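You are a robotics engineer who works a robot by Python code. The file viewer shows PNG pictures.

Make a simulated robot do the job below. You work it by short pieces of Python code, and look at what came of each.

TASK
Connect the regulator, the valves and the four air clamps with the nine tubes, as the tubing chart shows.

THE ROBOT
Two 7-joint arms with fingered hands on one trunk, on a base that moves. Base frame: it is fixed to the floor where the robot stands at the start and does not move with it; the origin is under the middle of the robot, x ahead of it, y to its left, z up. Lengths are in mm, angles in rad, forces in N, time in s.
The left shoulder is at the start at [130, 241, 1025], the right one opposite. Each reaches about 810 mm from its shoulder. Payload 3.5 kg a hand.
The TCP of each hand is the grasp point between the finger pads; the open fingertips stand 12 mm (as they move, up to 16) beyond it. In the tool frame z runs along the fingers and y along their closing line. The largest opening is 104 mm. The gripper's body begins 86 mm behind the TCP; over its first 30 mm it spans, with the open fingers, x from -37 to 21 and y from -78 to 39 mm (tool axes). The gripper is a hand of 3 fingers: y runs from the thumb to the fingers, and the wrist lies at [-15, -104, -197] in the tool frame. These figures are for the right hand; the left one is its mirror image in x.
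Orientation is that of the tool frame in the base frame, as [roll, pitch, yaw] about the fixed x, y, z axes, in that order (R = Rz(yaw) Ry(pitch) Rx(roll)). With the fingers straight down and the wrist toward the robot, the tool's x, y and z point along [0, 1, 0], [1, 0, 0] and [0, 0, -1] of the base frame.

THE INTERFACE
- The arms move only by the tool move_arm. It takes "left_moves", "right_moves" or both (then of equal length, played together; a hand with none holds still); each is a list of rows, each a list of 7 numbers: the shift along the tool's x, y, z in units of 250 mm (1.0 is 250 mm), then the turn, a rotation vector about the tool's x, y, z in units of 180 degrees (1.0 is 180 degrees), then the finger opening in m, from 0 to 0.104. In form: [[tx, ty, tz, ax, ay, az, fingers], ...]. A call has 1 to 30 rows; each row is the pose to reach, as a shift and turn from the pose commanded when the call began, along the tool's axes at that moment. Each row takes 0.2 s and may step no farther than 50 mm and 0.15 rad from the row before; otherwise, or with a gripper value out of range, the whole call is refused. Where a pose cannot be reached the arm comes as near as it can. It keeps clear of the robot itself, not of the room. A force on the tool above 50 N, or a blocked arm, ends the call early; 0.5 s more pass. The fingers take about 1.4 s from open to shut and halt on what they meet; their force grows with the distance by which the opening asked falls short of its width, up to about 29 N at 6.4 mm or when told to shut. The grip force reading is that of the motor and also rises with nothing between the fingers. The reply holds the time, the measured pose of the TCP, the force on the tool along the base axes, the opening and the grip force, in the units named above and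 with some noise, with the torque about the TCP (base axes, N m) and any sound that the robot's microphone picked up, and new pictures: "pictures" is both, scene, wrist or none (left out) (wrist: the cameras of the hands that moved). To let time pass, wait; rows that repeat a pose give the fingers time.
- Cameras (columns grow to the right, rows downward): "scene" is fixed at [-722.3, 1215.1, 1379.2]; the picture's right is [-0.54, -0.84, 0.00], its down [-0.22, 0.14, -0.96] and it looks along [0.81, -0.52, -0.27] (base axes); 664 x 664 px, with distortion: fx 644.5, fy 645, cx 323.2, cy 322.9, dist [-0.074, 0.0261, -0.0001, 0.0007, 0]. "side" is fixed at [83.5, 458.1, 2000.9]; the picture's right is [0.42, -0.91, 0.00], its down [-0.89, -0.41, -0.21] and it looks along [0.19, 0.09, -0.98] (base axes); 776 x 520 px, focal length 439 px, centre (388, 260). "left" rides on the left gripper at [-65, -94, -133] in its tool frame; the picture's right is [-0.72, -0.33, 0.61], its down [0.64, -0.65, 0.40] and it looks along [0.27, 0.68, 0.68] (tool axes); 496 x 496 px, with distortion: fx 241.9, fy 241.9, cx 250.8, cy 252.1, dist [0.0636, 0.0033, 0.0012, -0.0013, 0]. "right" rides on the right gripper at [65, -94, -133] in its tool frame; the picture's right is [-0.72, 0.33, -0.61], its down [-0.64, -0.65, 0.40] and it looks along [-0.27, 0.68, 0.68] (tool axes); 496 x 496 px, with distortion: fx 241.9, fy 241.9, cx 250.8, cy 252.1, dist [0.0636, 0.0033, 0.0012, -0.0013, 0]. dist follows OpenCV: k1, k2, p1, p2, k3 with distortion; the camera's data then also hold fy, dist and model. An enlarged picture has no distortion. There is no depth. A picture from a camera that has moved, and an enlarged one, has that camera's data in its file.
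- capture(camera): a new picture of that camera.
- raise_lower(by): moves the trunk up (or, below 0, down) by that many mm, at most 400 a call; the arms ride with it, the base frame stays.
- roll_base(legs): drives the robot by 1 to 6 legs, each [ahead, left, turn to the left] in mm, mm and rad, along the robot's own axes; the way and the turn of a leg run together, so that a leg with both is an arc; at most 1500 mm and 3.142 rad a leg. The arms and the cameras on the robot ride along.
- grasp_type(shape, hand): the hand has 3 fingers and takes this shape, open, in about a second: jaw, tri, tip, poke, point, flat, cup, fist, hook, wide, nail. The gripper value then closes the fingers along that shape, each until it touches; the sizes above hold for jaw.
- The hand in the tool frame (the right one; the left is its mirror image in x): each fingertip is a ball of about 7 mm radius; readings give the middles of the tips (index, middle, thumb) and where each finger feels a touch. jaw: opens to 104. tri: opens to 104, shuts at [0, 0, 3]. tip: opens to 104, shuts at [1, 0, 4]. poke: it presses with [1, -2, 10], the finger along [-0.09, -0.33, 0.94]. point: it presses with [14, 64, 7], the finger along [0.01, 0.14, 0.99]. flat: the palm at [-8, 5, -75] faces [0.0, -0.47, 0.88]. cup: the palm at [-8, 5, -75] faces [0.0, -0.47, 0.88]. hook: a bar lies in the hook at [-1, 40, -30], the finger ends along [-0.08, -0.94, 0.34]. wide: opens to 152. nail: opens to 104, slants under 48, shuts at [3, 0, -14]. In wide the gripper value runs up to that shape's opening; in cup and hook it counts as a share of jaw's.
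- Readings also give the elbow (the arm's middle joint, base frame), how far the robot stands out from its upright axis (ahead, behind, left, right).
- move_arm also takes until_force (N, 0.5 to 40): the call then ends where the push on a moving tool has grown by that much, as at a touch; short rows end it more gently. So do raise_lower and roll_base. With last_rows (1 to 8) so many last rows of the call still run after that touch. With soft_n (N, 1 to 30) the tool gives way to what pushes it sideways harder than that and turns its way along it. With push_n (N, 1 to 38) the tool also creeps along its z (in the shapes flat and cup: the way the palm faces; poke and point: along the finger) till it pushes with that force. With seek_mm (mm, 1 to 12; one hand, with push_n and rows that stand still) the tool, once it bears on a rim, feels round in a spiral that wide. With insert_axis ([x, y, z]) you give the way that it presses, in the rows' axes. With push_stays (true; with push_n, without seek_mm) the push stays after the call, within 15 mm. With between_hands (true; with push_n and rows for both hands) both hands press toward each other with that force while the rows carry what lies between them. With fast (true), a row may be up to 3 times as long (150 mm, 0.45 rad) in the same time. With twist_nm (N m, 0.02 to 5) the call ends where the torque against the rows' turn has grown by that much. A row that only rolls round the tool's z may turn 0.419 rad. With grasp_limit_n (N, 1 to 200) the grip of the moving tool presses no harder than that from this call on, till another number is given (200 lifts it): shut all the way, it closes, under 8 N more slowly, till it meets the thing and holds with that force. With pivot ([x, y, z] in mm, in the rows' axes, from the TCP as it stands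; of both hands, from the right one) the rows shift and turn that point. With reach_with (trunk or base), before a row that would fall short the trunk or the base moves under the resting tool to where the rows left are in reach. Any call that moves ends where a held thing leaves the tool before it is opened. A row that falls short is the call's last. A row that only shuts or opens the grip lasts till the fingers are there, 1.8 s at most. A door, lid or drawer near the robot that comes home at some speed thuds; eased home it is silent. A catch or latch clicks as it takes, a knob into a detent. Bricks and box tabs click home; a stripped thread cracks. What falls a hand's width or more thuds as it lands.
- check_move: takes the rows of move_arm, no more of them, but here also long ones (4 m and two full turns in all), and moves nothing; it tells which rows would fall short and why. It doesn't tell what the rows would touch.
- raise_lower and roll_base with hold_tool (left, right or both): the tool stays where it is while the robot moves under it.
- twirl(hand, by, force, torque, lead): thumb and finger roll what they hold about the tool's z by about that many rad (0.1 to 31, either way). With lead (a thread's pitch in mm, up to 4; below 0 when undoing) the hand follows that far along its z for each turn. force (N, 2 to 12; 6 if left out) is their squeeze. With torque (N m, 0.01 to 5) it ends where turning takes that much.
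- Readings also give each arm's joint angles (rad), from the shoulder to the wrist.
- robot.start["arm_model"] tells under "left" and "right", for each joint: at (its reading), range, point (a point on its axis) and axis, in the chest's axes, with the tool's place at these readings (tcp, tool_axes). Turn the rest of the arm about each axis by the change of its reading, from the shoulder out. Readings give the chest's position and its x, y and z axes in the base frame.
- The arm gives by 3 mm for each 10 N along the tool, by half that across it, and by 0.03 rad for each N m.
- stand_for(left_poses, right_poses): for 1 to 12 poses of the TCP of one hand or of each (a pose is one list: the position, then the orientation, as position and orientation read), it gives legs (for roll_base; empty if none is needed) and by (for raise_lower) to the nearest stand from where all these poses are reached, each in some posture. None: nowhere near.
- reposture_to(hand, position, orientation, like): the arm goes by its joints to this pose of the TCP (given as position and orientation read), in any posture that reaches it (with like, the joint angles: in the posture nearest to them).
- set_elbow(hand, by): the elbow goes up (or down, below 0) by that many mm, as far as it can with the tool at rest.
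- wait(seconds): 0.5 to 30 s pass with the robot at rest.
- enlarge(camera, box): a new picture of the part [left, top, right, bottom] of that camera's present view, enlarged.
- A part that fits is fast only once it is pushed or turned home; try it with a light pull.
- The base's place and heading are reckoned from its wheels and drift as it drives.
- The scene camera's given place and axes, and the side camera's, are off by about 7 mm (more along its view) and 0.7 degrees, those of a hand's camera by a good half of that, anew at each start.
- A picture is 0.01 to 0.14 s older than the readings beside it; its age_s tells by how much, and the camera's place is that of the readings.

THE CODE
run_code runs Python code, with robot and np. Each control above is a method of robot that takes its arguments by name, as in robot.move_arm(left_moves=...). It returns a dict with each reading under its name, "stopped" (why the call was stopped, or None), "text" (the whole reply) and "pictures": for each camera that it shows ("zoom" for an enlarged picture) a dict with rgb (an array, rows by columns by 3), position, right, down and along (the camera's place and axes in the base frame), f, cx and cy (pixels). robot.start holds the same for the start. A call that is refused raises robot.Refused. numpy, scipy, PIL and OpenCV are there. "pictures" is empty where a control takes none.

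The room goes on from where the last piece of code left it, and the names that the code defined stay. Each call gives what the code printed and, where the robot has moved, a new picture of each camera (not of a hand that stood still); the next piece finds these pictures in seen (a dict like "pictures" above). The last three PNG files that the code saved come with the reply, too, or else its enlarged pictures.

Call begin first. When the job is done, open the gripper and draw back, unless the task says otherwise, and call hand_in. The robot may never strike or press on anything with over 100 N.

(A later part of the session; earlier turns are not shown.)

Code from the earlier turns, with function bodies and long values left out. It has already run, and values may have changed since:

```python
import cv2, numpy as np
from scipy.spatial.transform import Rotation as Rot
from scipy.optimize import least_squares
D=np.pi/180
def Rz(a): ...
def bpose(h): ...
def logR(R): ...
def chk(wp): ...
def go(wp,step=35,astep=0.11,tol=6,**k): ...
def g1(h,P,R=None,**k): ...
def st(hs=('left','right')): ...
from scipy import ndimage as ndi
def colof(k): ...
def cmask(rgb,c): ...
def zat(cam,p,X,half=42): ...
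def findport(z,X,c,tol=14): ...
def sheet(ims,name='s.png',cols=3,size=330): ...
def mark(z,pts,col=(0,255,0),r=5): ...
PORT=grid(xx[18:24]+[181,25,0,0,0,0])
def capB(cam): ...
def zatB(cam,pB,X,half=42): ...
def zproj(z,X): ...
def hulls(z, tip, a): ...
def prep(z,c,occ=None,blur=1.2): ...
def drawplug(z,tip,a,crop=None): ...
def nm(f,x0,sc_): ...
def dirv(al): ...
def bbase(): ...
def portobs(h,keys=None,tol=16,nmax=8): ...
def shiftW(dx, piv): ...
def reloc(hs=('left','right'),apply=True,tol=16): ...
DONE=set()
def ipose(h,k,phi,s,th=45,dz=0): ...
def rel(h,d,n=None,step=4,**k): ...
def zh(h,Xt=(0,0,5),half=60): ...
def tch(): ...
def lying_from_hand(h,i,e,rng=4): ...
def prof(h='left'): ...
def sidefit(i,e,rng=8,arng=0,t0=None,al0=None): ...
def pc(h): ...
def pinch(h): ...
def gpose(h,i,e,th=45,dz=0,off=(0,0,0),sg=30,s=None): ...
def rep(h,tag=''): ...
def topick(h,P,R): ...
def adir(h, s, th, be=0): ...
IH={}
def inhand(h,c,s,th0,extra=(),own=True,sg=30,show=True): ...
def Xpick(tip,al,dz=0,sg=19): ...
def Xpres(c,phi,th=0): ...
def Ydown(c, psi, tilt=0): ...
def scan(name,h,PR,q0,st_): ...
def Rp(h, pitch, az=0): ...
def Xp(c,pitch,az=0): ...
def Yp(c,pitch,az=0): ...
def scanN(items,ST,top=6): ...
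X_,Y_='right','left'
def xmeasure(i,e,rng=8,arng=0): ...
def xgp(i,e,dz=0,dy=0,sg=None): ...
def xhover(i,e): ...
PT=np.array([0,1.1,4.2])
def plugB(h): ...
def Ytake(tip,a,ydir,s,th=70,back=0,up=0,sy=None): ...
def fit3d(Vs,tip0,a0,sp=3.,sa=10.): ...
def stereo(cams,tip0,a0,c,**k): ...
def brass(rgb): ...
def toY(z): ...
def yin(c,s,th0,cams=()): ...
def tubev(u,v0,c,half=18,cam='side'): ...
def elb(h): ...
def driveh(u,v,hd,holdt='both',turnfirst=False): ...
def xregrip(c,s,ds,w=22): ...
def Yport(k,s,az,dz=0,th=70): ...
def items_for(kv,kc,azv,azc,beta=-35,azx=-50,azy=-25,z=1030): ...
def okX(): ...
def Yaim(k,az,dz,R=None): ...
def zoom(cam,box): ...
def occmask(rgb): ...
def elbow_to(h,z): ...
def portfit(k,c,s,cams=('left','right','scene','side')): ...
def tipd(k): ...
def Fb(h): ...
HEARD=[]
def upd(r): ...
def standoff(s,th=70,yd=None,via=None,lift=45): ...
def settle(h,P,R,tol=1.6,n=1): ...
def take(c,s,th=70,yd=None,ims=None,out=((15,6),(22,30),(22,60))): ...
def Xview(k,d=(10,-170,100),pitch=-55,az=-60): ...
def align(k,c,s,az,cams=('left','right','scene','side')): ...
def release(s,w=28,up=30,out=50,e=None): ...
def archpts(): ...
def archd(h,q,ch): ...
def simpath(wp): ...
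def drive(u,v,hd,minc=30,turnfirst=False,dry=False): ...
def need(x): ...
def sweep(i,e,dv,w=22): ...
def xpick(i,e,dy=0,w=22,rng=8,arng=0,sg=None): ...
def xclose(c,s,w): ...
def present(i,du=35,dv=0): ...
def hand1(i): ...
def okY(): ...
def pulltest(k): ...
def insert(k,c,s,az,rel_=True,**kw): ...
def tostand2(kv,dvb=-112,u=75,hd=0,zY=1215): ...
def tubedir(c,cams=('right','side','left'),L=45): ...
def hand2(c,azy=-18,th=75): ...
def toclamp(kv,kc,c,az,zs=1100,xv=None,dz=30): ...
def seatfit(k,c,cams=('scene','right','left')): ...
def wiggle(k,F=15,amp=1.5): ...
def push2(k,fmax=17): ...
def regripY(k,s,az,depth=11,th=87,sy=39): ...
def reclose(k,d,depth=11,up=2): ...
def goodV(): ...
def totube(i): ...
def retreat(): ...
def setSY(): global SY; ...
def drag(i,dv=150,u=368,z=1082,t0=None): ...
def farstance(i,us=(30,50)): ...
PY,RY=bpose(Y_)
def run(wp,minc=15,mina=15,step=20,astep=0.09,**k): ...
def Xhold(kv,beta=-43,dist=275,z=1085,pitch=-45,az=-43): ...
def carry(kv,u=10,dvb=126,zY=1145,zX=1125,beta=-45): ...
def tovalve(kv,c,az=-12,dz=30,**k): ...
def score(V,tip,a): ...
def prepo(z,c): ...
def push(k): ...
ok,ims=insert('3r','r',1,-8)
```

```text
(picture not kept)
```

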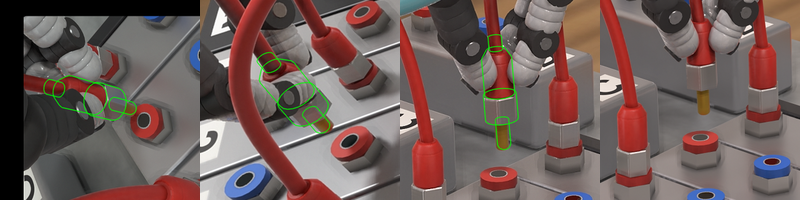

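```python
import inspect
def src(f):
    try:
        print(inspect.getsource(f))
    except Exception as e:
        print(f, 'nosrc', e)
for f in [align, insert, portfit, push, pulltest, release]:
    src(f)
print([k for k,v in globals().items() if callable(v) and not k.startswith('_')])
```

```text
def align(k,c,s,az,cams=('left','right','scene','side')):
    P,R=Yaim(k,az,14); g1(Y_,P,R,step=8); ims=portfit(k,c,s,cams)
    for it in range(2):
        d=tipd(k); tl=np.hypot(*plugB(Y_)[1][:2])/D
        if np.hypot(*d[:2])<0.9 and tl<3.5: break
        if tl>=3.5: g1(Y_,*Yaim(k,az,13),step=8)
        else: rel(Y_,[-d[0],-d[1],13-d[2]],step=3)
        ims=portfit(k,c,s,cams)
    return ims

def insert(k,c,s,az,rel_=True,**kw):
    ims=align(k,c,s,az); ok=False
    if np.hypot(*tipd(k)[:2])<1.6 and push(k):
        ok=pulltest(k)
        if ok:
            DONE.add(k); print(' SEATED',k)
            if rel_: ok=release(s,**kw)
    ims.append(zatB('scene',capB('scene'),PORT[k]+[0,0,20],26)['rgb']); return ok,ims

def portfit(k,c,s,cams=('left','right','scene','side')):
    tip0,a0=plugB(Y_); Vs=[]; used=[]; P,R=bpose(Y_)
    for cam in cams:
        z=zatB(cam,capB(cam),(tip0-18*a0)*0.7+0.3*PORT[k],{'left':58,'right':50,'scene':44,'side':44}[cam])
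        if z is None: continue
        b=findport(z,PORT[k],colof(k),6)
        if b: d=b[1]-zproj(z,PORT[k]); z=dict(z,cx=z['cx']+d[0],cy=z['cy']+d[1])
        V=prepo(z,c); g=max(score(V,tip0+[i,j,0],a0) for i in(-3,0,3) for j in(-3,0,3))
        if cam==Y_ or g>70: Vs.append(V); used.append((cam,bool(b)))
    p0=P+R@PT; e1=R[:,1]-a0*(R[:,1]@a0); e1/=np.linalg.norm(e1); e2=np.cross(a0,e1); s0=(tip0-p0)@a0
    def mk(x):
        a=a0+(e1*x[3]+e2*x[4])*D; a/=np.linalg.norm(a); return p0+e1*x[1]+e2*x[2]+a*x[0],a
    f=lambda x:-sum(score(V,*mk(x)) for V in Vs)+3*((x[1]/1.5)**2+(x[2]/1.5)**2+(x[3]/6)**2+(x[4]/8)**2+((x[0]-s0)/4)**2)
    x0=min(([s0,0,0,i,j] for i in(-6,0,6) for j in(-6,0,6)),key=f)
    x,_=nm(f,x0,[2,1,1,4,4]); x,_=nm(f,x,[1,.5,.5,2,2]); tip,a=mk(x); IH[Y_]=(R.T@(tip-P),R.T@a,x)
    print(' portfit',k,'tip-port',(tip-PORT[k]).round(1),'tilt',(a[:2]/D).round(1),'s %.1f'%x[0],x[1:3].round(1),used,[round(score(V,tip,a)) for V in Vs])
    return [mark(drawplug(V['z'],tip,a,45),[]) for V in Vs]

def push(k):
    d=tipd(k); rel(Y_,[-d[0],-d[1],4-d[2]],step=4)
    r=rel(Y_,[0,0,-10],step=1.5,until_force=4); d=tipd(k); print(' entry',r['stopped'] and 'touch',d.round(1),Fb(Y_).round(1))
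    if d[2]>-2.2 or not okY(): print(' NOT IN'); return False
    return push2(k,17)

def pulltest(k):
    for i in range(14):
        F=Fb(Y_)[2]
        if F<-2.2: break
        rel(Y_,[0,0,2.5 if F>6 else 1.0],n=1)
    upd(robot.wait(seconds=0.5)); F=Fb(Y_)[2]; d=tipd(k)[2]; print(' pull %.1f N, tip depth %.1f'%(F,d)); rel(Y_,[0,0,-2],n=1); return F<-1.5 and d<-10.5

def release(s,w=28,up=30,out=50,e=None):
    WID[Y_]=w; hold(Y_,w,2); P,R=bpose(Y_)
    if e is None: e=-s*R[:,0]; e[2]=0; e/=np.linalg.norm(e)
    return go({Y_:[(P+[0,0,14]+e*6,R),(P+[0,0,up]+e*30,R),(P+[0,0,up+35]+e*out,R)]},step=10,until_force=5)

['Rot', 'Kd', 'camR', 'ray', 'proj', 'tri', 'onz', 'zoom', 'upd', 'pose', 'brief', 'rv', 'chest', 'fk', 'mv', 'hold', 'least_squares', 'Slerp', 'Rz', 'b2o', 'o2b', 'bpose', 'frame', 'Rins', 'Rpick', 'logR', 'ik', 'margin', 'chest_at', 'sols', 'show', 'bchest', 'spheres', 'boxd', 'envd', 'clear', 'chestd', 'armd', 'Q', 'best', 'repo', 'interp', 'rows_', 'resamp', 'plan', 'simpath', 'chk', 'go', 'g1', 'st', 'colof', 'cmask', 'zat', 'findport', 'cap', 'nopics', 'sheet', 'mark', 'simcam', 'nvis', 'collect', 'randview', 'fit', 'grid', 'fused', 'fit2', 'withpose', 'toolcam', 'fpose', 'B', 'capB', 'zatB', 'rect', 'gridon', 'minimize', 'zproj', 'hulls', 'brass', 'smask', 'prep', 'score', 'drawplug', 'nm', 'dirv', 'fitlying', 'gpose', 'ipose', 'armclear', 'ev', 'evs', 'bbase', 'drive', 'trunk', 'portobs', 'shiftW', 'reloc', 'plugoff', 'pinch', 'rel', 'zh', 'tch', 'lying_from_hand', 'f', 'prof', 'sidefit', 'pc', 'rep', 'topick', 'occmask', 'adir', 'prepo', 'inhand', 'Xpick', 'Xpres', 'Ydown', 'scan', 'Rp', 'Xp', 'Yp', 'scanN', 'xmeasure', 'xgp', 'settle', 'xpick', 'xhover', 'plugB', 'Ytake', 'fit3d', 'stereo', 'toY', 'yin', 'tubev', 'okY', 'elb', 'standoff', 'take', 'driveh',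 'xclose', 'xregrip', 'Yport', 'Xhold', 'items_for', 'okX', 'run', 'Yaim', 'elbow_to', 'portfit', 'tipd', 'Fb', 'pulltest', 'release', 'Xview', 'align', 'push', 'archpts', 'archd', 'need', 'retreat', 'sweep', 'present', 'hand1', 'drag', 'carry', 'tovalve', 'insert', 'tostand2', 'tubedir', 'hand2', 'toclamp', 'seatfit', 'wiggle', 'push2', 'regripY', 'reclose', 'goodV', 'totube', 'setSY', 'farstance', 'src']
at 716 s; pictures: none, as the robot has not moved
```

```python
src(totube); 
st(); rep(Y_); rep(X_)
ims=portfit('3r','r',1); ims2=portfit('3r','r',1); sheet(ims+ims2)
```

```text
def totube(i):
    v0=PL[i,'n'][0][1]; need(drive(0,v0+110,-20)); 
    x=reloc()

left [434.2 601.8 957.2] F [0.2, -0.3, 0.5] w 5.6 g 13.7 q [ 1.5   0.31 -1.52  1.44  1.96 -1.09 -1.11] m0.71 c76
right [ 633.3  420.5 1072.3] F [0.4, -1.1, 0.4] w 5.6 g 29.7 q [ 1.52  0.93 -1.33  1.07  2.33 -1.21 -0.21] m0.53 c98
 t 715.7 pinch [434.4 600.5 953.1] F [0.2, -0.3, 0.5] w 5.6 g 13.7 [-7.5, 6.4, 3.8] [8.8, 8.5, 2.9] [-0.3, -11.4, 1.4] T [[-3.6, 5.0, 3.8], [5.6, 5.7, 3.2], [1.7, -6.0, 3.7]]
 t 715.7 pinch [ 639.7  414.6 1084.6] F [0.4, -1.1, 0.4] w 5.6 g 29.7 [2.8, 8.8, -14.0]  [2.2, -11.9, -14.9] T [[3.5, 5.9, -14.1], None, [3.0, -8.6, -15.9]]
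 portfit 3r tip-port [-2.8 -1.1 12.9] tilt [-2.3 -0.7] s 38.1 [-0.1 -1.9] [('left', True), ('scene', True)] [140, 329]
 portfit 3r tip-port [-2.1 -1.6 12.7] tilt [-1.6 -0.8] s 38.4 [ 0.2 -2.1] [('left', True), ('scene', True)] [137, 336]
at 716 s; pictures: blank.png, s.png
```

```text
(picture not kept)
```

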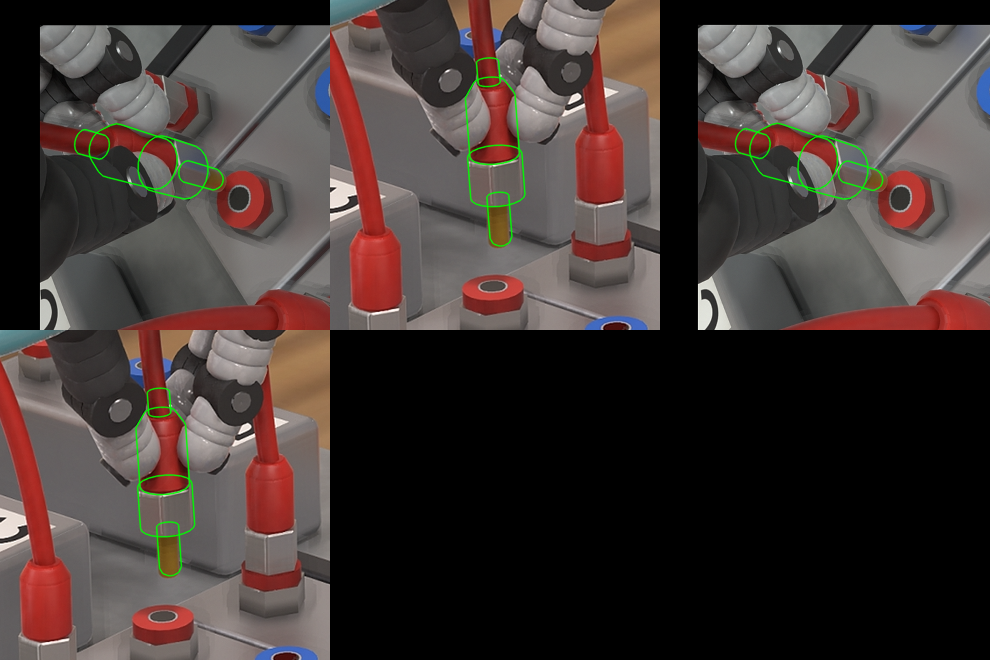

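```python
def align(k,c,s,az,cams=('left','right','scene','side'),first=True):
    if first:
        P,R=Yaim(k,az,14); g1(Y_,P,R,step=8)
    ims=portfit(k,c,s,cams); nt=0
    for it in range(4):
        d=tipd(k); tl=np.hypot(*plugB(Y_)[1][:2])/D
        if np.hypot(*d[:2])<0.9 and tl<5.5 and d[2]<16: break
        if tl>=5.5 and nt<2:
            nt+=1; P0,R0=bpose(Y_); P,R=Yaim(k,az,13); Rh=R0@Rot.from_rotvec(0.7*logR(R0.T@R)).as_matrix(); g1(Y_,*Yaim(k,az,12,Rh),step=8)
        else: rel(Y_,[-d[0],-d[1],9-d[2]],step=3)
        ims=portfit(k,c,s,cams)
    return ims
import inspect
ims=align('3r','r',1,-8,first=False); sheet(ims)
```

```text
portfit 3r tip-port [-4.2 -0.  13.4] tilt [-4.2  0.3] s 37.8 [-0.5 -1.6] [('left', True), ('right', True), ('scene', True)] [136, 67, 325]
 portfit 3r tip-port [ 4.8 -0.6  7.9] tilt [ 0.4 -0.5] s 39.1 [-1.2 -1.5] [('left', True), ('scene', True)] [123, 338]
 portfit 3r tip-port [-3.3  0.1  9.5] tilt [-1.6 -0.4] s 37.4 [-0.4 -0.4] [('left', False), ('scene', True)] [138, 338]
 portfit 3r tip-port [0.8 1.5 9.7] tilt [-0.3 -0.2] s 37.8 [-0.2 -1.1] [('left', False), ('scene', True)] [125, 339]
 portfit 3r tip-port [ 0.9 -2.7  8.6] tilt [-0.4 -1.9] s 40.0 [-0.2 -2.2] [('left', True), ('scene', True)] [132, 334]
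at 719 s; pictures: scene, left, side, blank.png, s.png
```

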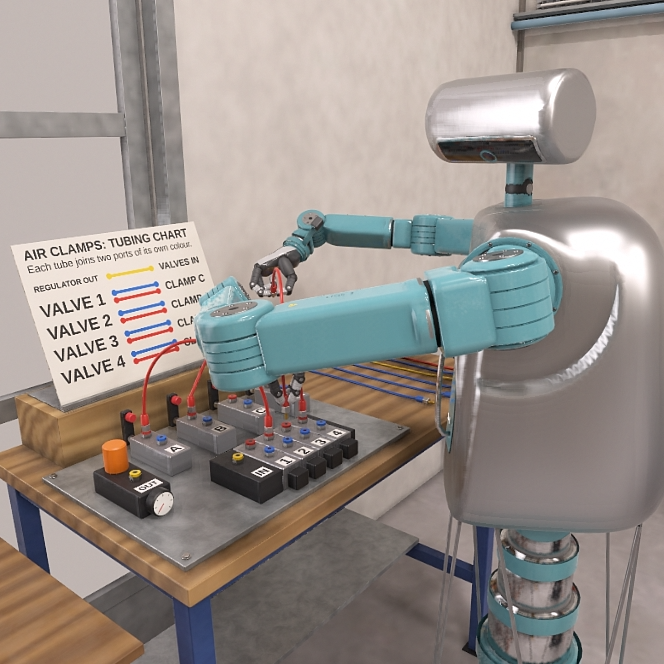

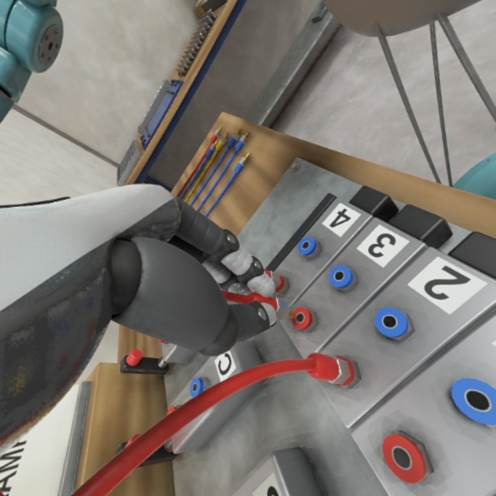

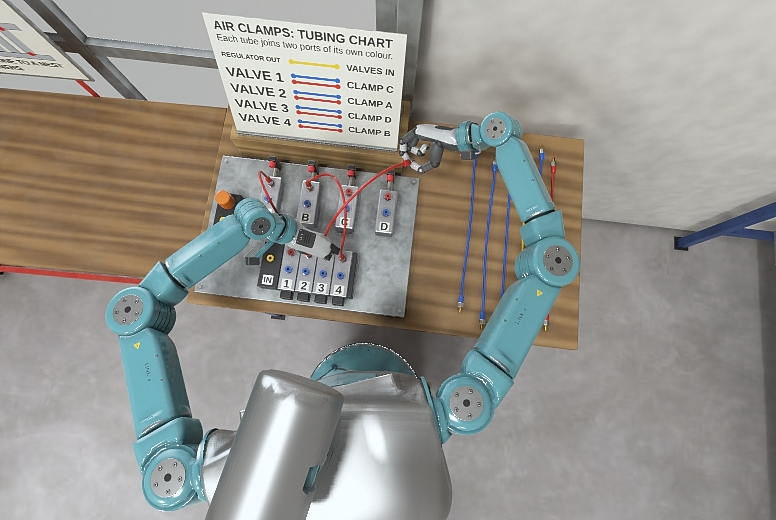

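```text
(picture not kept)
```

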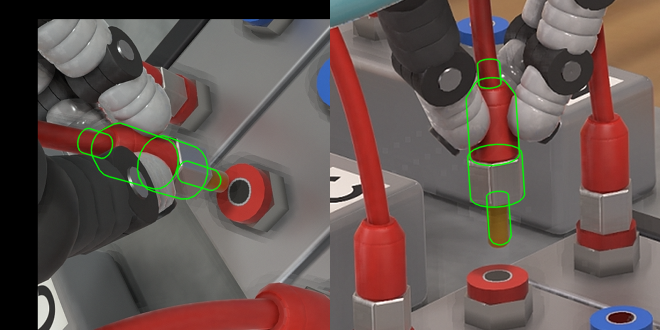

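```python
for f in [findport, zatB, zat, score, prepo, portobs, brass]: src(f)
zs=[]
for cam,fov in (('left',36),('scene',20),('right',30)):
    z=zatB(cam,capB(cam),PORT['3r']+[0,0,6],fov); zs.append(z); print(cam,z['rgb'].shape,z['f'],findport(z,PORT['3r'],'r',6),zproj(z,PORT['3r']))
from PIL import Image
Image.fromarray(np.hstack([z['rgb'] for z in zs])).save('a.png')
```

```text
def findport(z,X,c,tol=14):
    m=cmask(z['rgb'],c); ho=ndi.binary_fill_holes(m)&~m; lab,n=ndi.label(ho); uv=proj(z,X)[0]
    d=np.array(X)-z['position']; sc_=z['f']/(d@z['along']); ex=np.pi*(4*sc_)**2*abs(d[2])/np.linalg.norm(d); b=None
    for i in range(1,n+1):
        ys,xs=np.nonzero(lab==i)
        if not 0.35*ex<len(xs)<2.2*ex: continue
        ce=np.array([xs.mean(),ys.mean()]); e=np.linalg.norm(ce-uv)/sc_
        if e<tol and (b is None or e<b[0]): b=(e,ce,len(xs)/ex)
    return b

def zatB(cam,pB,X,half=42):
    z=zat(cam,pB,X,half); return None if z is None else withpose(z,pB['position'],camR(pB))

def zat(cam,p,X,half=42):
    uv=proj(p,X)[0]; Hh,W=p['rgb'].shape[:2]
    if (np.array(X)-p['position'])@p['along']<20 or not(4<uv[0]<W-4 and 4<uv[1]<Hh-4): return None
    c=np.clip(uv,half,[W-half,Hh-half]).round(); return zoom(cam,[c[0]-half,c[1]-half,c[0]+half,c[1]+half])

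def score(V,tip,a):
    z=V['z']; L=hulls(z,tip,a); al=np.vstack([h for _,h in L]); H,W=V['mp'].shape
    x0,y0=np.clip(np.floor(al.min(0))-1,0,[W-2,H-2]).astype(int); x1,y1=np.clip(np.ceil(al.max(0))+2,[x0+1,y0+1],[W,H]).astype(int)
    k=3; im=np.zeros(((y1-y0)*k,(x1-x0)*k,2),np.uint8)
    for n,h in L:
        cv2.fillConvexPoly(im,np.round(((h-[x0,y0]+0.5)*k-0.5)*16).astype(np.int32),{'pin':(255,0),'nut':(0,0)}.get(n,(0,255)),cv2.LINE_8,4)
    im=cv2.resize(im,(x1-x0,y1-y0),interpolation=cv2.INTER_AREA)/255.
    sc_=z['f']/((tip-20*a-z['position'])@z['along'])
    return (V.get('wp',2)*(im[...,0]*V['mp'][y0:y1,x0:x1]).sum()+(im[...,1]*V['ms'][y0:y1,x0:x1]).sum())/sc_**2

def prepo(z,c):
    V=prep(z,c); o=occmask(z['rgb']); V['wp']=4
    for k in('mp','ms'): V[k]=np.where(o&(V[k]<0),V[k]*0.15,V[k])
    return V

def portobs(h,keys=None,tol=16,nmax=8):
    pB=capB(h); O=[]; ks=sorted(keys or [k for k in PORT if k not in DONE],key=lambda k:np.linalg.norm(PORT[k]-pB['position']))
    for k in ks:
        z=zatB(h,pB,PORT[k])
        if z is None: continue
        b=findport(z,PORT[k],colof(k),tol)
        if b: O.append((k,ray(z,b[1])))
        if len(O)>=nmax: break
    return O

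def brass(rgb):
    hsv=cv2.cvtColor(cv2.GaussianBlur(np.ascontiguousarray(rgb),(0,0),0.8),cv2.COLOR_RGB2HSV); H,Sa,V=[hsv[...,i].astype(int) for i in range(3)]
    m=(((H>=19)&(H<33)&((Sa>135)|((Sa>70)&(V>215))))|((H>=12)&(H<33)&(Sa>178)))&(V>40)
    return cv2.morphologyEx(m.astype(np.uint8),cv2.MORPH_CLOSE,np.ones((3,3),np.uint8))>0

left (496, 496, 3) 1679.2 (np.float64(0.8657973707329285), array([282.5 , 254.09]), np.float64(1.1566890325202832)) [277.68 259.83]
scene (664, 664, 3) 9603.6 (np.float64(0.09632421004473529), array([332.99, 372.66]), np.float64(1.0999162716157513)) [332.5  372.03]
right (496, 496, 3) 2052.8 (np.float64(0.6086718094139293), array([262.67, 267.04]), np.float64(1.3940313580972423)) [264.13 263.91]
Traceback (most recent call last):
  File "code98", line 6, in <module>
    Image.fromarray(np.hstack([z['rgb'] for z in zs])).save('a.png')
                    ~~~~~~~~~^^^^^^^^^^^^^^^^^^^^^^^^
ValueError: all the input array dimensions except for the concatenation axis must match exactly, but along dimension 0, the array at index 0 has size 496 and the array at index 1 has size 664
at 719 s; pictures: blank.png
```

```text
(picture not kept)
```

```python
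ims=[cv2.resize(z['rgb'],(496,496)) for z in zs]
Image.fromarray(np.hstack(ims)).save('a.png')
for z in zs: print(z['position'].round(), z['along'].round(2))
```

```text
[ 376.  705. 1067.] [ 0.23 -0.76 -0.61]
[-308. 1382. 1382.] [ 0.62 -0.74 -0.26]
[ 607.  315. 1208.] [ 0.25  0.71 -0.66]
at 719 s; pictures: a.png
```

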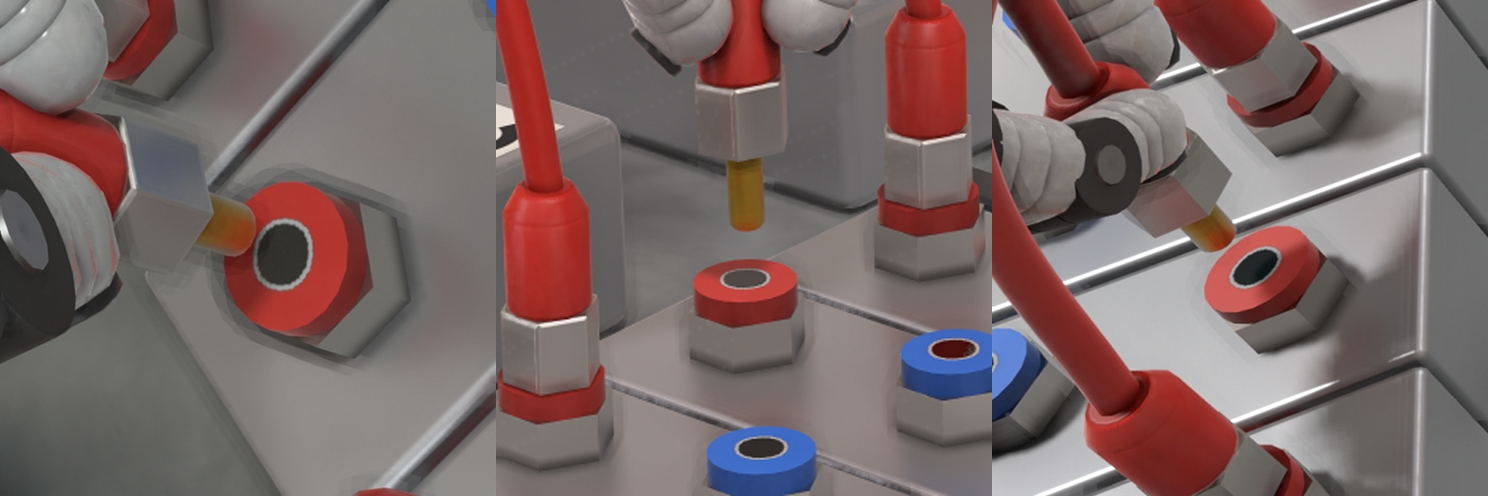

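```python
_portfit0=portfit
def portfit(k,c,s,cams=('left','right','scene','side')):
    upd(robot.wait(seconds=0.8)); return _portfit0(k,c,s,cams)
ims=portfit('3r','r',1); ims+=portfit('3r','r',1); sheet(ims)
```

```text
portfit 3r tip-port [ 0.2 -1.7  9. ] tilt [-0.4 -1.1] s 39.6 [-0.2 -1.5] [('left', False), ('scene', True)] [129, 334]
 portfit 3r tip-port [ 0.2 -1.7  8.9] tilt [-0.5 -1. ] s 39.7 [-0.2 -1.5] [('left', False), ('scene', True)] [128, 329]
at 720 s; pictures: scene, side, blank.png, s.png
```

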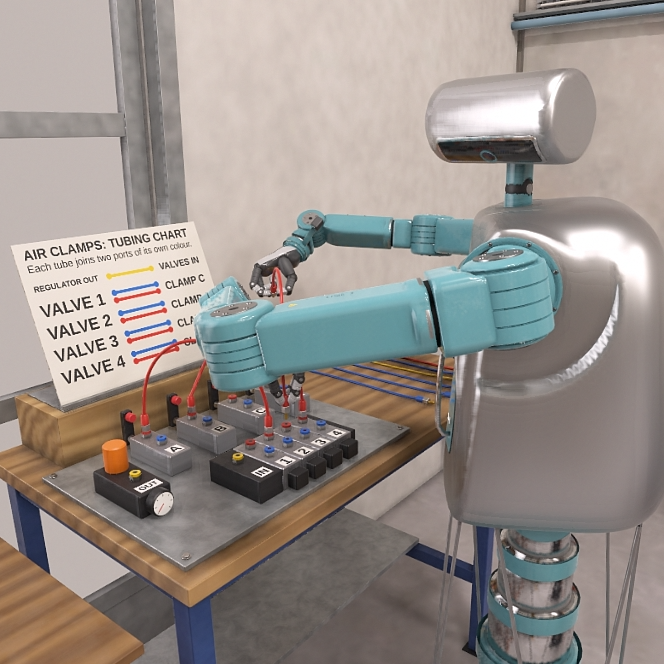

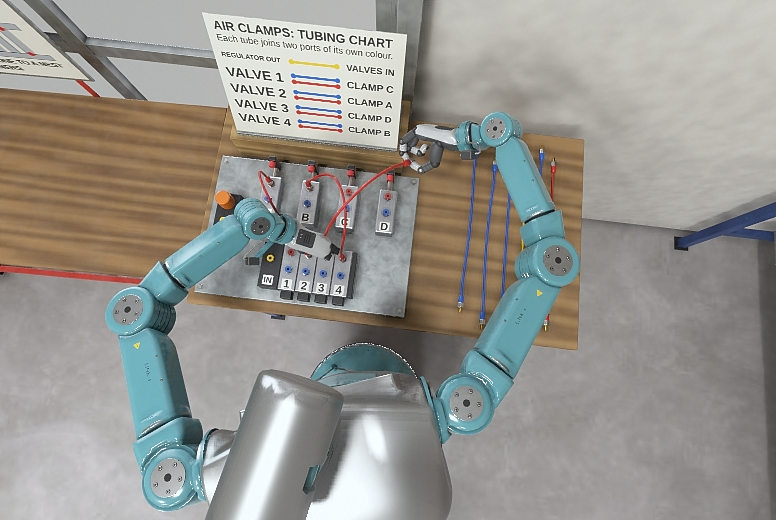

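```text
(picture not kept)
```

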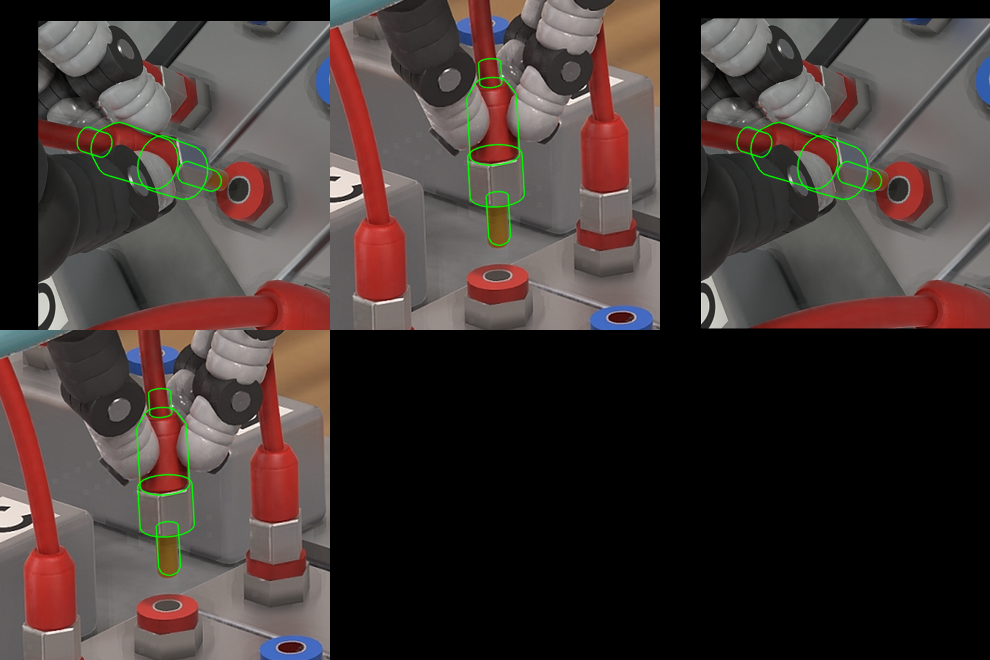

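```python
tips=[(238,229),(333.3,300),(224,234)]; holes=[(282.5,254.1),(333,372.7),(262.7,267)]
def res(x): return np.concatenate([((zproj(z,PORT['3r']+x)-zproj(z,PORT['3r']))-(np.array(t)-h))/(z['f']/np.linalg.norm(PORT['3r']-z['position'])) for z,t,h in zip(zs,tips,holes)])
s_=least_squares(res,[0,0,9]); print(s_.x.round(2),res(s_.x).round(2))
```

```text
[-1.22  0.64 10.36] [ 0.13  0.34  0.07 -0.27 -0.06  0.19]
at 720 s; pictures: none, as the robot has not moved
```

```python
def findhole(z,X,c,tol=5):
    m=cv2.GaussianBlur(cmask(z['rgb'],c).astype(np.float32),(0,0),1.0); th=np.linspace(0,2*np.pi,40,endpoint=False); U=np.c_[np.cos(th),np.sin(th),0*th]
    uo=zproj(z,np.vstack([X+U*r for r in(4.7,5.3,6.2,7.2)])); ui=zproj(z,np.vstack([X+U*r for r in(1.2,2.4,3.2,3.7)])); sc_=z['f']/np.linalg.norm(X-z['position'])
    def f(d):
        return -(ndi.map_coordinates(m,[uo[:,1]+d[1],uo[:,0]+d[0]],order=1).mean()-ndi.map_coordinates(m,[ui[:,1]+d[1],ui[:,0]+d[0]],order=1).mean())
    g=np.arange(-tol,tol+.1,0.7)*sc_; d0=min(([i,j] for i in g for j in g),key=f); d,s=nm(f,d0,[sc_*.4]*2)
    return (d,-f(d),d/sc_) if -f(d)>0.55 else None
def _portfit0(k,c,s,cams=('left','right','scene','side')):
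    tip0,a0=plugB(Y_); Vs=[]; used=[]; P,R=bpose(Y_)
    for cam in cams:
        z=zatB(cam,capB(cam),(tip0-18*a0)*0.7+0.3*PORT[k],{'left':58,'right':44,'scene':44,'side':44}[cam])
        if z is None: continue
        b=findhole(z,PORT[k],colof(k))
        if b: z=dict(z,cx=z['cx']+b[0][0],cy=z['cy']+b[0][1])
        V=prepo(z,c); g=max(score(V,tip0+[i,j,0],a0) for i in(-3,0,3) for j in(-3,0,3))
        if cam==Y_ or g>(35 if b else 70): Vs.append(V); used.append((cam,b and (round(b[1],2),*b[2].round(1).tolist())))
    p0=P+R@PT; e1=R[:,1]-a0*(R[:,1]@a0); e1/=np.linalg.norm(e1); e2=np.cross(a0,e1); s0=(tip0-p0)@a0
    def mk(x):
        a=a0+(e1*x[3]+e2*x[4])*D; a/=np.linalg.norm(a); return p0+e1*x[1]+e2*x[2]+a*x[0],a
    f=lambda x:-sum(score(V,*mk(x)) for V in Vs)+3*((x[1]/1.5)**2+(x[2]/1.5)**2+(x[3]/6)**2+(x[4]/8)**2+((x[0]-s0)/4)**2)
    x0=min(([s0,0,0,i,j] for i in(-6,0,6) for j in(-6,0,6)),key=f)
    x,_=nm(f,x0,[2,1,1,4,4]); x,_=nm(f,x,[1,.5,.5,2,2]); tip,a=mk(x); IH[Y_]=(R.T@(tip-P),R.T@a,x)
    print(' portfit',k,'tip-port',(tip-PORT[k]).round(1),'tilt',(a[:2]/D).round(1),'s %.1f'%x[0],x[1:3].round(1),[(u[0],u[1] and tuple(float(t) for t in u[1])) for u in used],[round(score(V,tip,a)) for V in Vs])
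    return [mark(drawplug(V['z'],tip,a,45),[]) for V in Vs]
ims=portfit('3r','r',1); ims+=portfit('3r','r',1); sheet(ims)
```

```text
portfit 3r tip-port [-2.2  0.4 10.2] tilt [-4.4  0.9] s 38.5 [-1.  -1.6] [('left', (0.8999999761581421, 0.5, -0.7)), ('right', (0.9599999785423279, -0.5, 1.2)), ('scene', (0.8999999761581421, 0.1, 0.1))] [110, 65, 329]
 portfit 3r tip-port [-2.1  0.2 10.3] tilt [-4.   0.4] s 38.3 [-1.2 -1.4] [('left', (0.8999999761581421, 0.5, -0.7)), ('right', (0.9599999785423279, -0.6, 1.1)), ('scene', (0.8999999761581421, 0.1, 0.1))] [112, 64, 327]
at 722 s; pictures: scene, side, blank.png, s.png
```

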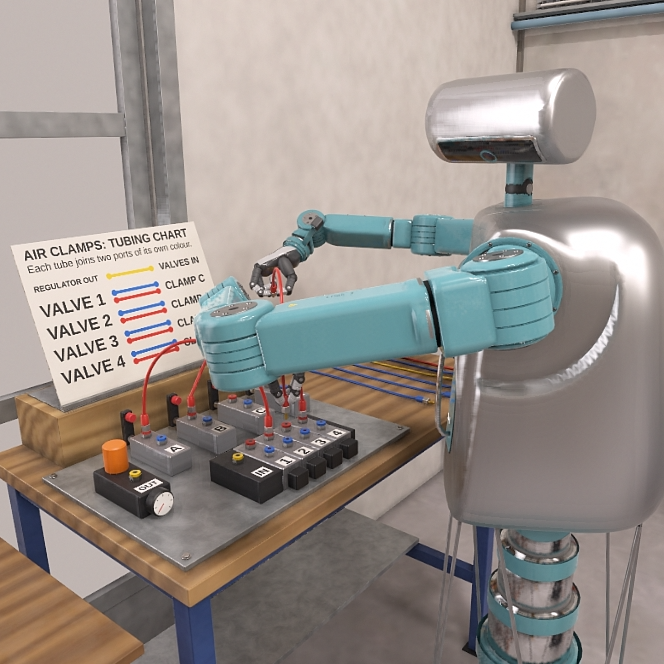

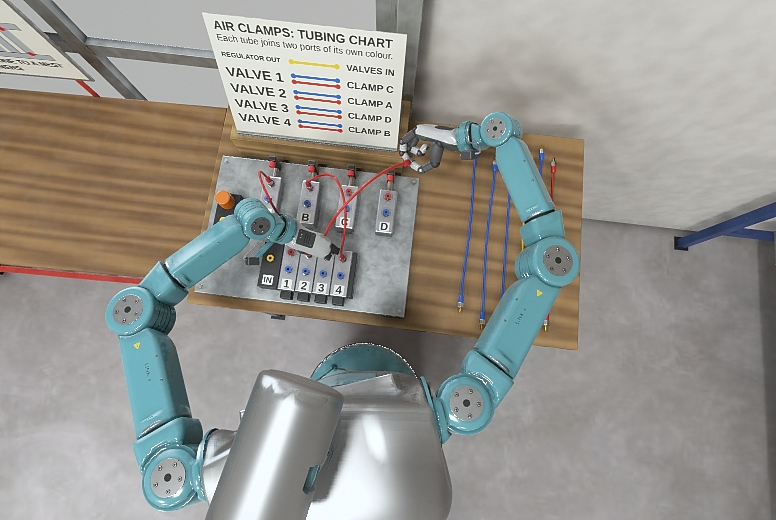

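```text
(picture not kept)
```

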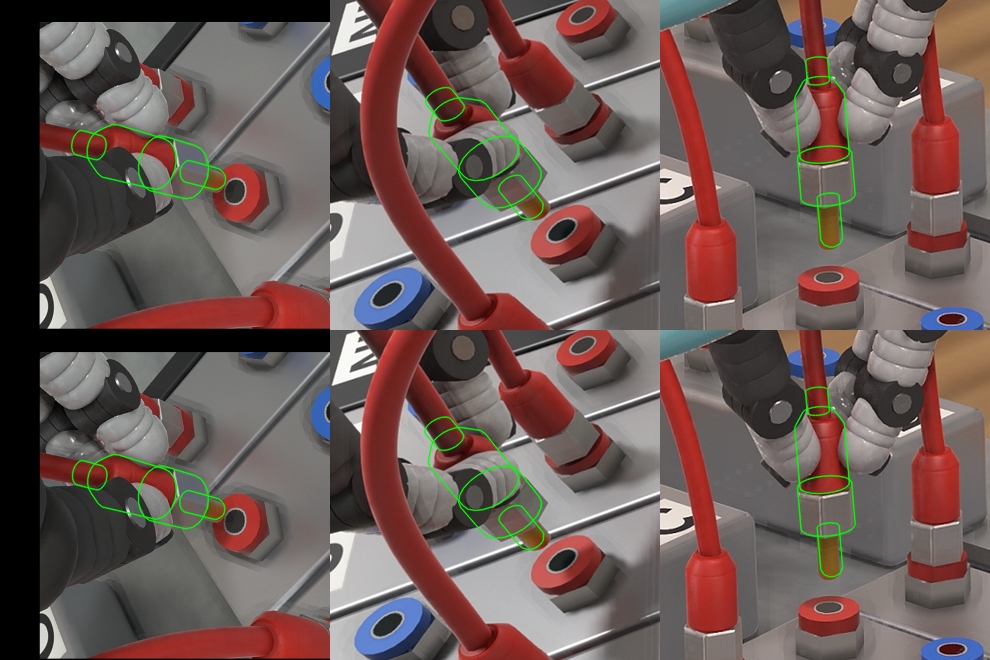

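```python
rel(Y_,[1.6,-0.45,-3],n=2); ims=portfit('3r','r',1)
ok=False
if np.hypot(*tipd('3r')[:2])<1.6 and push('3r'):
    ok=pulltest('3r')
print(ok, HEARD[-2:]); ims.append(zatB('scene',capB('scene'),PORT['3r']+[0,0,20],26)['rgb']); sheet(ims)
```

```text
portfit 3r tip-port [ 2.6 -2.4  6.2] tilt [ 1. -2.] s 39.0 [-0.6 -0.9] [('left', (0.8199999928474426, 0.2, -1.0)), ('right', (0.8799999952316284, -0.4, 0.9)), ('scene', (0.8999999761581421, -0.0, 0.0))] [104, 17, 325]
False [(554.9, 'snap'), (622.1, 'snap')]
at 723 s; pictures: scene, left, side, blank.png, s.png
```

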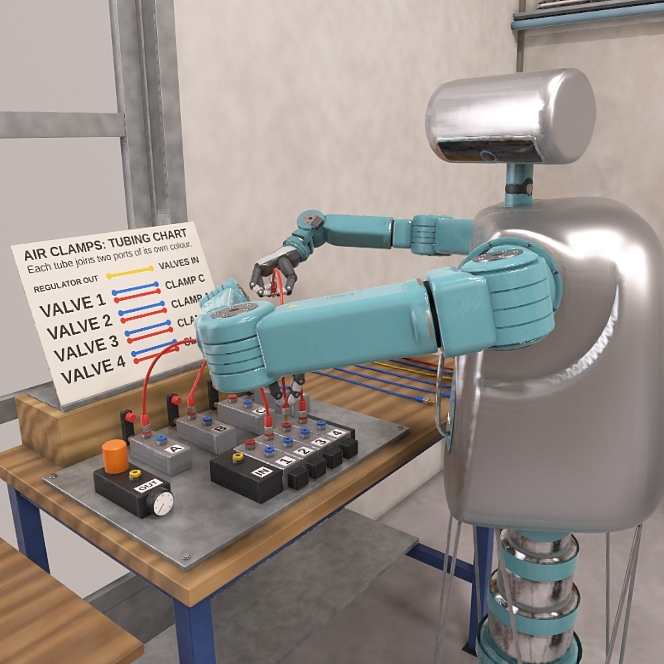

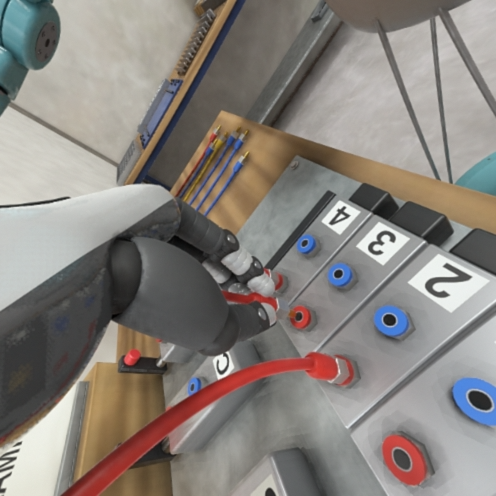

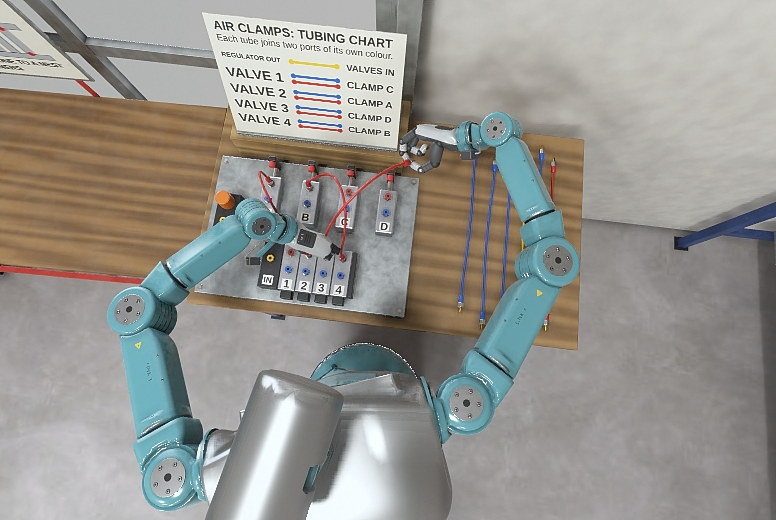

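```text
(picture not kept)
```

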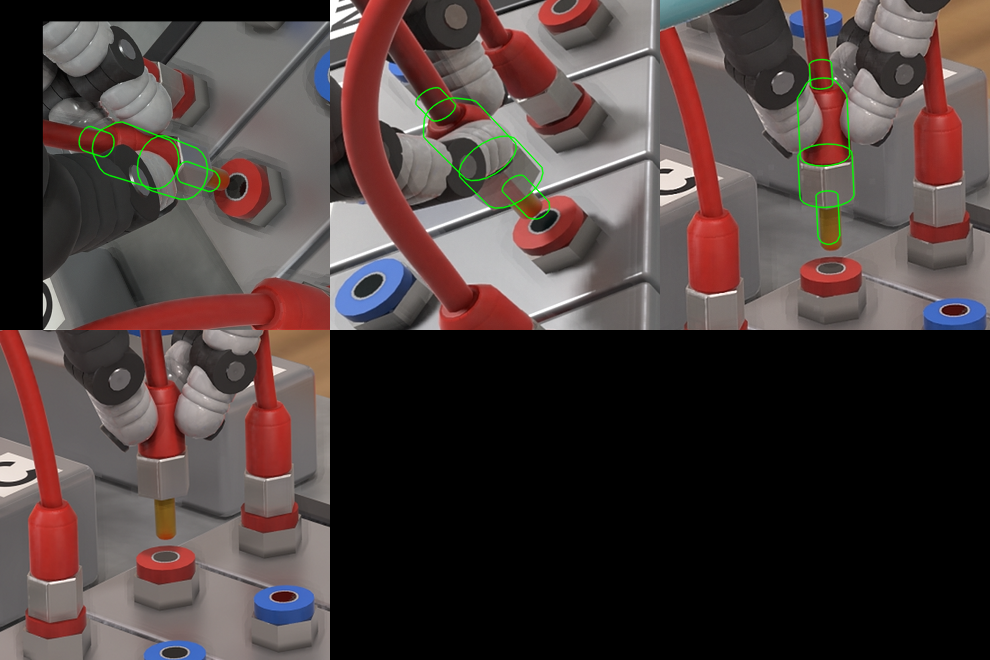

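```python
P,R=bpose(Y_); a=np.array([-2*D,0,-1]); a/=np.linalg.norm(a); IH[Y_]=(R.T@(PORT['3r']+[0,0,7.3]-P),R.T@a,IH[Y_][2])
ok=False
if push('3r'):
    ok=pulltest('3r')
print(ok, HEARD[-2:]); ims=[zatB('scene',capB('scene'),PORT['3r']+[0,0,20],26)['rgb'],zatB('right',capB('right'),PORT['3r']+[0,0,20],36)['rgb']]; sheet(ims)
```

```text
entry touch [ 0.   0.  -4.5] [-0.1  0.8  0.5]
  HEARD snap
 push depth/N -5/4 -7/5 -6/5 -7/9 -9/14 -9/15 -9/17 -11/16 -16/13 [-1.6  2.2 13.4] [0.01, -0.05, 0.0]
 pull -2.9 N, tip depth -14.1
True [(622.1, 'snap'), (730.6, 'snap')]
at 734 s; pictures: scene, left, side, blank.png, s.png
```

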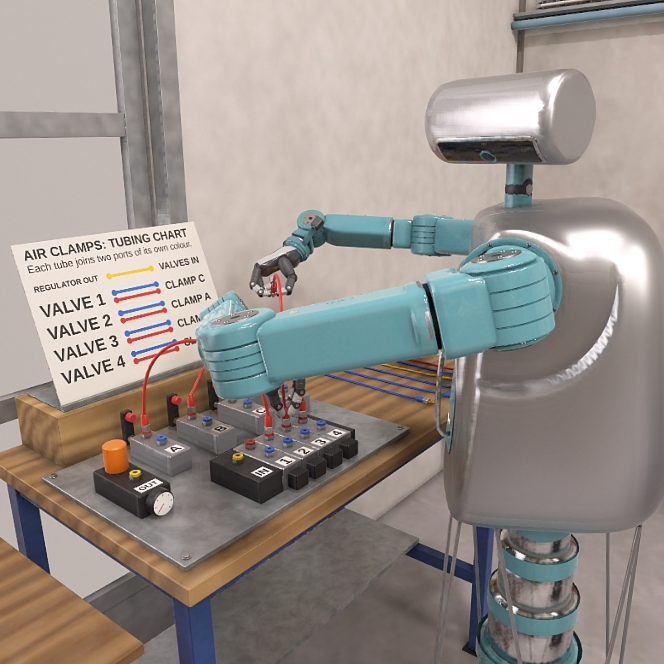

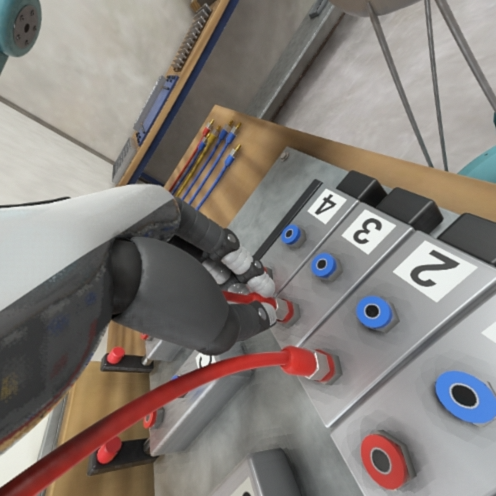

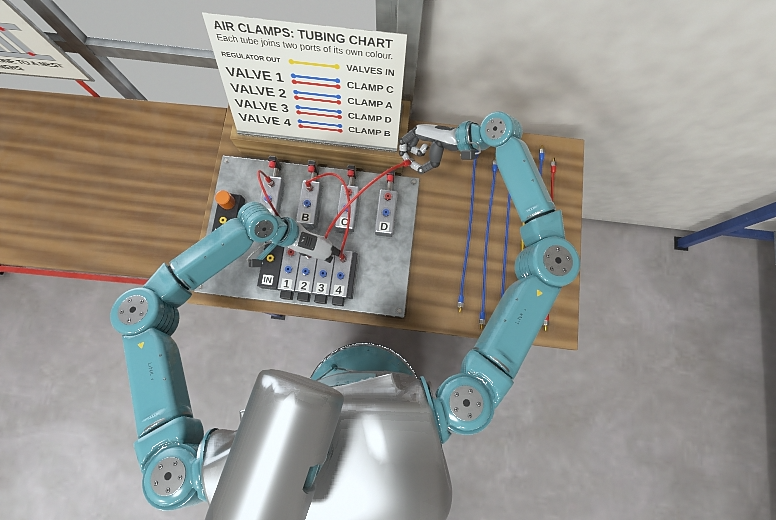

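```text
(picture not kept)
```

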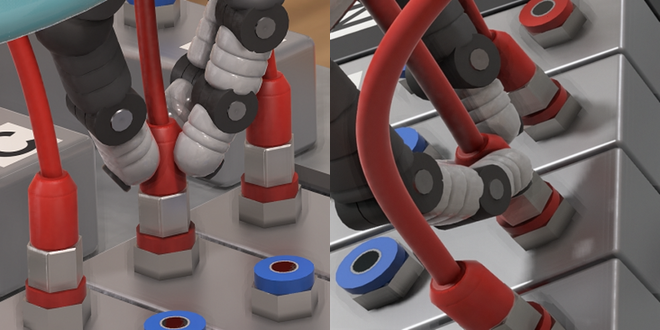

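```python
def align(k,c,s,az,cams=('left','right','scene','side'),first=True):
    if first:
        P,R=Yaim(k,az,14); g1(Y_,P,R,step=8)
    ims=portfit(k,c,s,cams); nt=0
    for it in range(3):
        d=tipd(k); tl=np.hypot(*plugB(Y_)[1][:2])/D
        if np.hypot(*d[:2])<1.1 and tl<5.5 and d[2]<17: break
        if tl>=5.5 and nt<2:
            nt+=1; P0,R0=bpose(Y_); P,R=Yaim(k,az,13); Rh=R0@Rot.from_rotvec(0.8*logR(R0.T@R)).as_matrix(); g1(Y_,*Yaim(k,az,14,Rh),step=8)
        else: rel(Y_,[-d[0]*.85,-d[1]*.85,14-d[2]],step=3)
        ims=portfit(k,c,s,cams)
    return ims
DONE.add('3r'); need(release(1)); tostand2('3r'); d=tubedir('r'); print(IH[X_][2]); st()
```

```text
sim l m0.35 c147 ch63 e0 arch 140/69; arms 253
base [ 75.4 489.6   1.3] None
reloc {'left': 7, 'right': 8} [-0.91 -2.59 -0.38] yaw mrad -4.2 res med 0.87 max 1.28
 tube leaves az 150 el 30 (score 2.2 of 3); kink 13 toward az 204
[18.9   1.52  0.47 -6.76 -0.33]
left [ 501.2  620.8 1220. ] F [0.3, 0.1, 0.2] w 30.4 g 0.0 q [ 1.96  0.79 -1.28  1.74  2.18 -1.41 -0.81] m0.60 c312
right [ 635.7  428.8 1073.5] F [0.0, 0.7, -0.5] w 5.9 g 29.0 q [ 1.55  0.47 -1.35  0.98  2.27 -1.22 -0.19] m0.60 c93
at 748 s; pictures: scene, right, left, side, blank.png
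```

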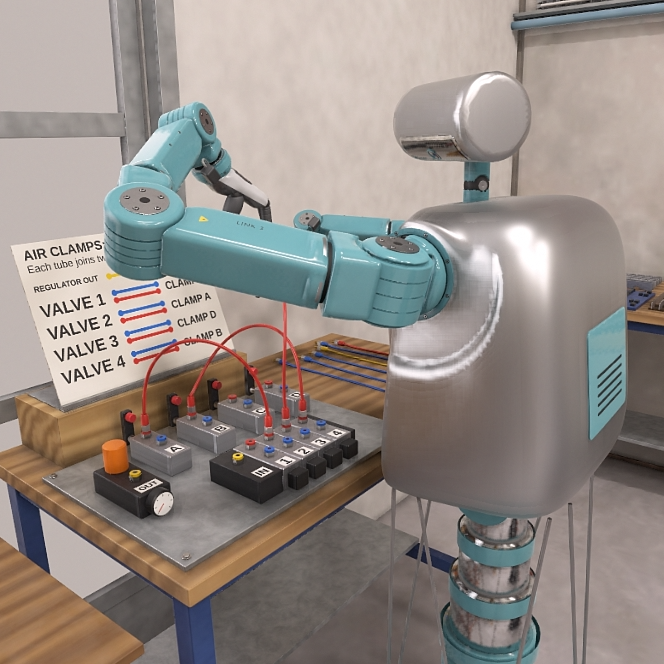

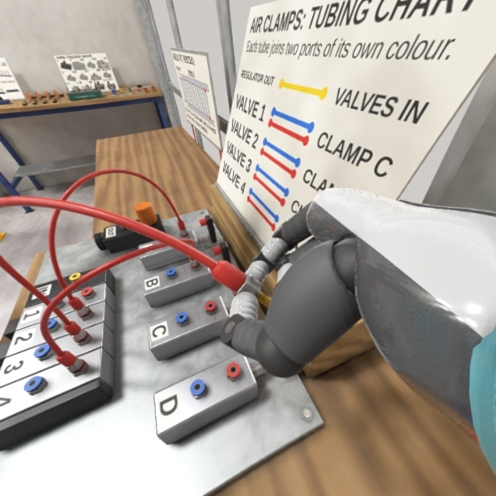

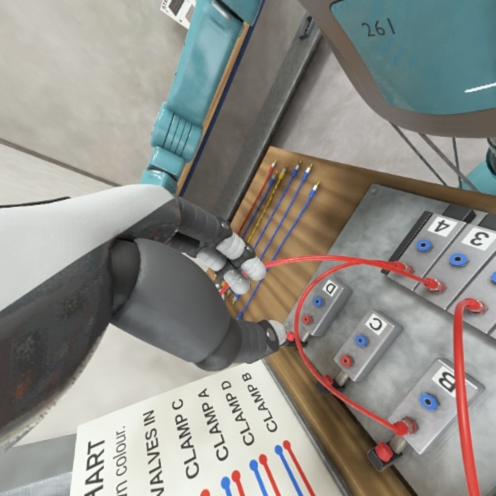

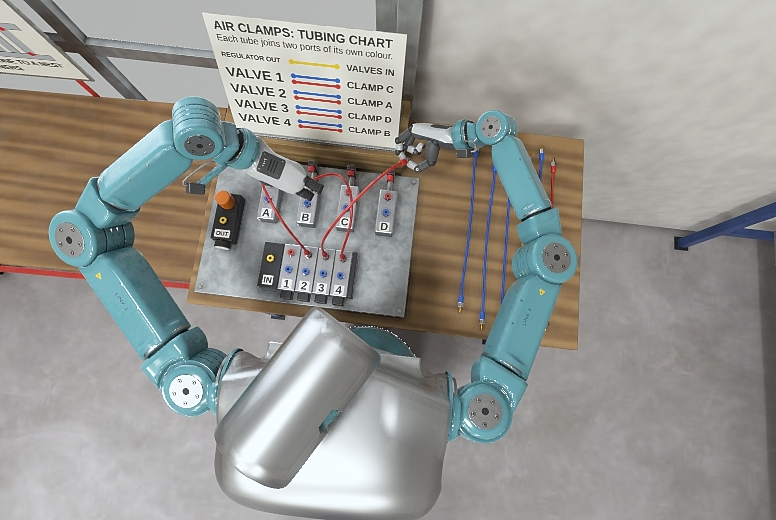

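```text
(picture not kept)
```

```python
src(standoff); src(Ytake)
SY=39.
ok,ims=hand2('r',azy=-18,th=83); print(ok); sheet(ims)
```

```text
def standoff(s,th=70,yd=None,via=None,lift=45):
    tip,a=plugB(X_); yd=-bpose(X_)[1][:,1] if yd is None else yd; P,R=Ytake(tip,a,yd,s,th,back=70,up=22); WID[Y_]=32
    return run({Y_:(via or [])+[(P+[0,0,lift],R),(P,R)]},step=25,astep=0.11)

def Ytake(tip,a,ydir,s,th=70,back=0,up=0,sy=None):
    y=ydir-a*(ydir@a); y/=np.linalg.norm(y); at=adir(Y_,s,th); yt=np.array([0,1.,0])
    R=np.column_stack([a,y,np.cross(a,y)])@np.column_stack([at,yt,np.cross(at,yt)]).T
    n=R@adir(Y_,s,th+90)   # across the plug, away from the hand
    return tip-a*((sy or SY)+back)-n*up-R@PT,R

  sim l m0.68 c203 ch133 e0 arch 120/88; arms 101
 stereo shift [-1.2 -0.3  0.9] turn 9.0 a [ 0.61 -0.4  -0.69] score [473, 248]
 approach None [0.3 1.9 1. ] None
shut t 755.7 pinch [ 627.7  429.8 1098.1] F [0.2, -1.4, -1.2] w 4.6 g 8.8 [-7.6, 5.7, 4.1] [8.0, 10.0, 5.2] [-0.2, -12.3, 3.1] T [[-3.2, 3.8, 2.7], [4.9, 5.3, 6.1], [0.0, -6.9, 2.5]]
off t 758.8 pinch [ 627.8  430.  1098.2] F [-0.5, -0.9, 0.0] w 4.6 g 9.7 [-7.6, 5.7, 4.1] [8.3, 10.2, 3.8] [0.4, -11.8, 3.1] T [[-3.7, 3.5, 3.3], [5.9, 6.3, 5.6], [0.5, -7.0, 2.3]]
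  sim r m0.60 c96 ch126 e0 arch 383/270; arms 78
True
at 760 s; pictures: scene, right, left, side, blank.png, s.png
```

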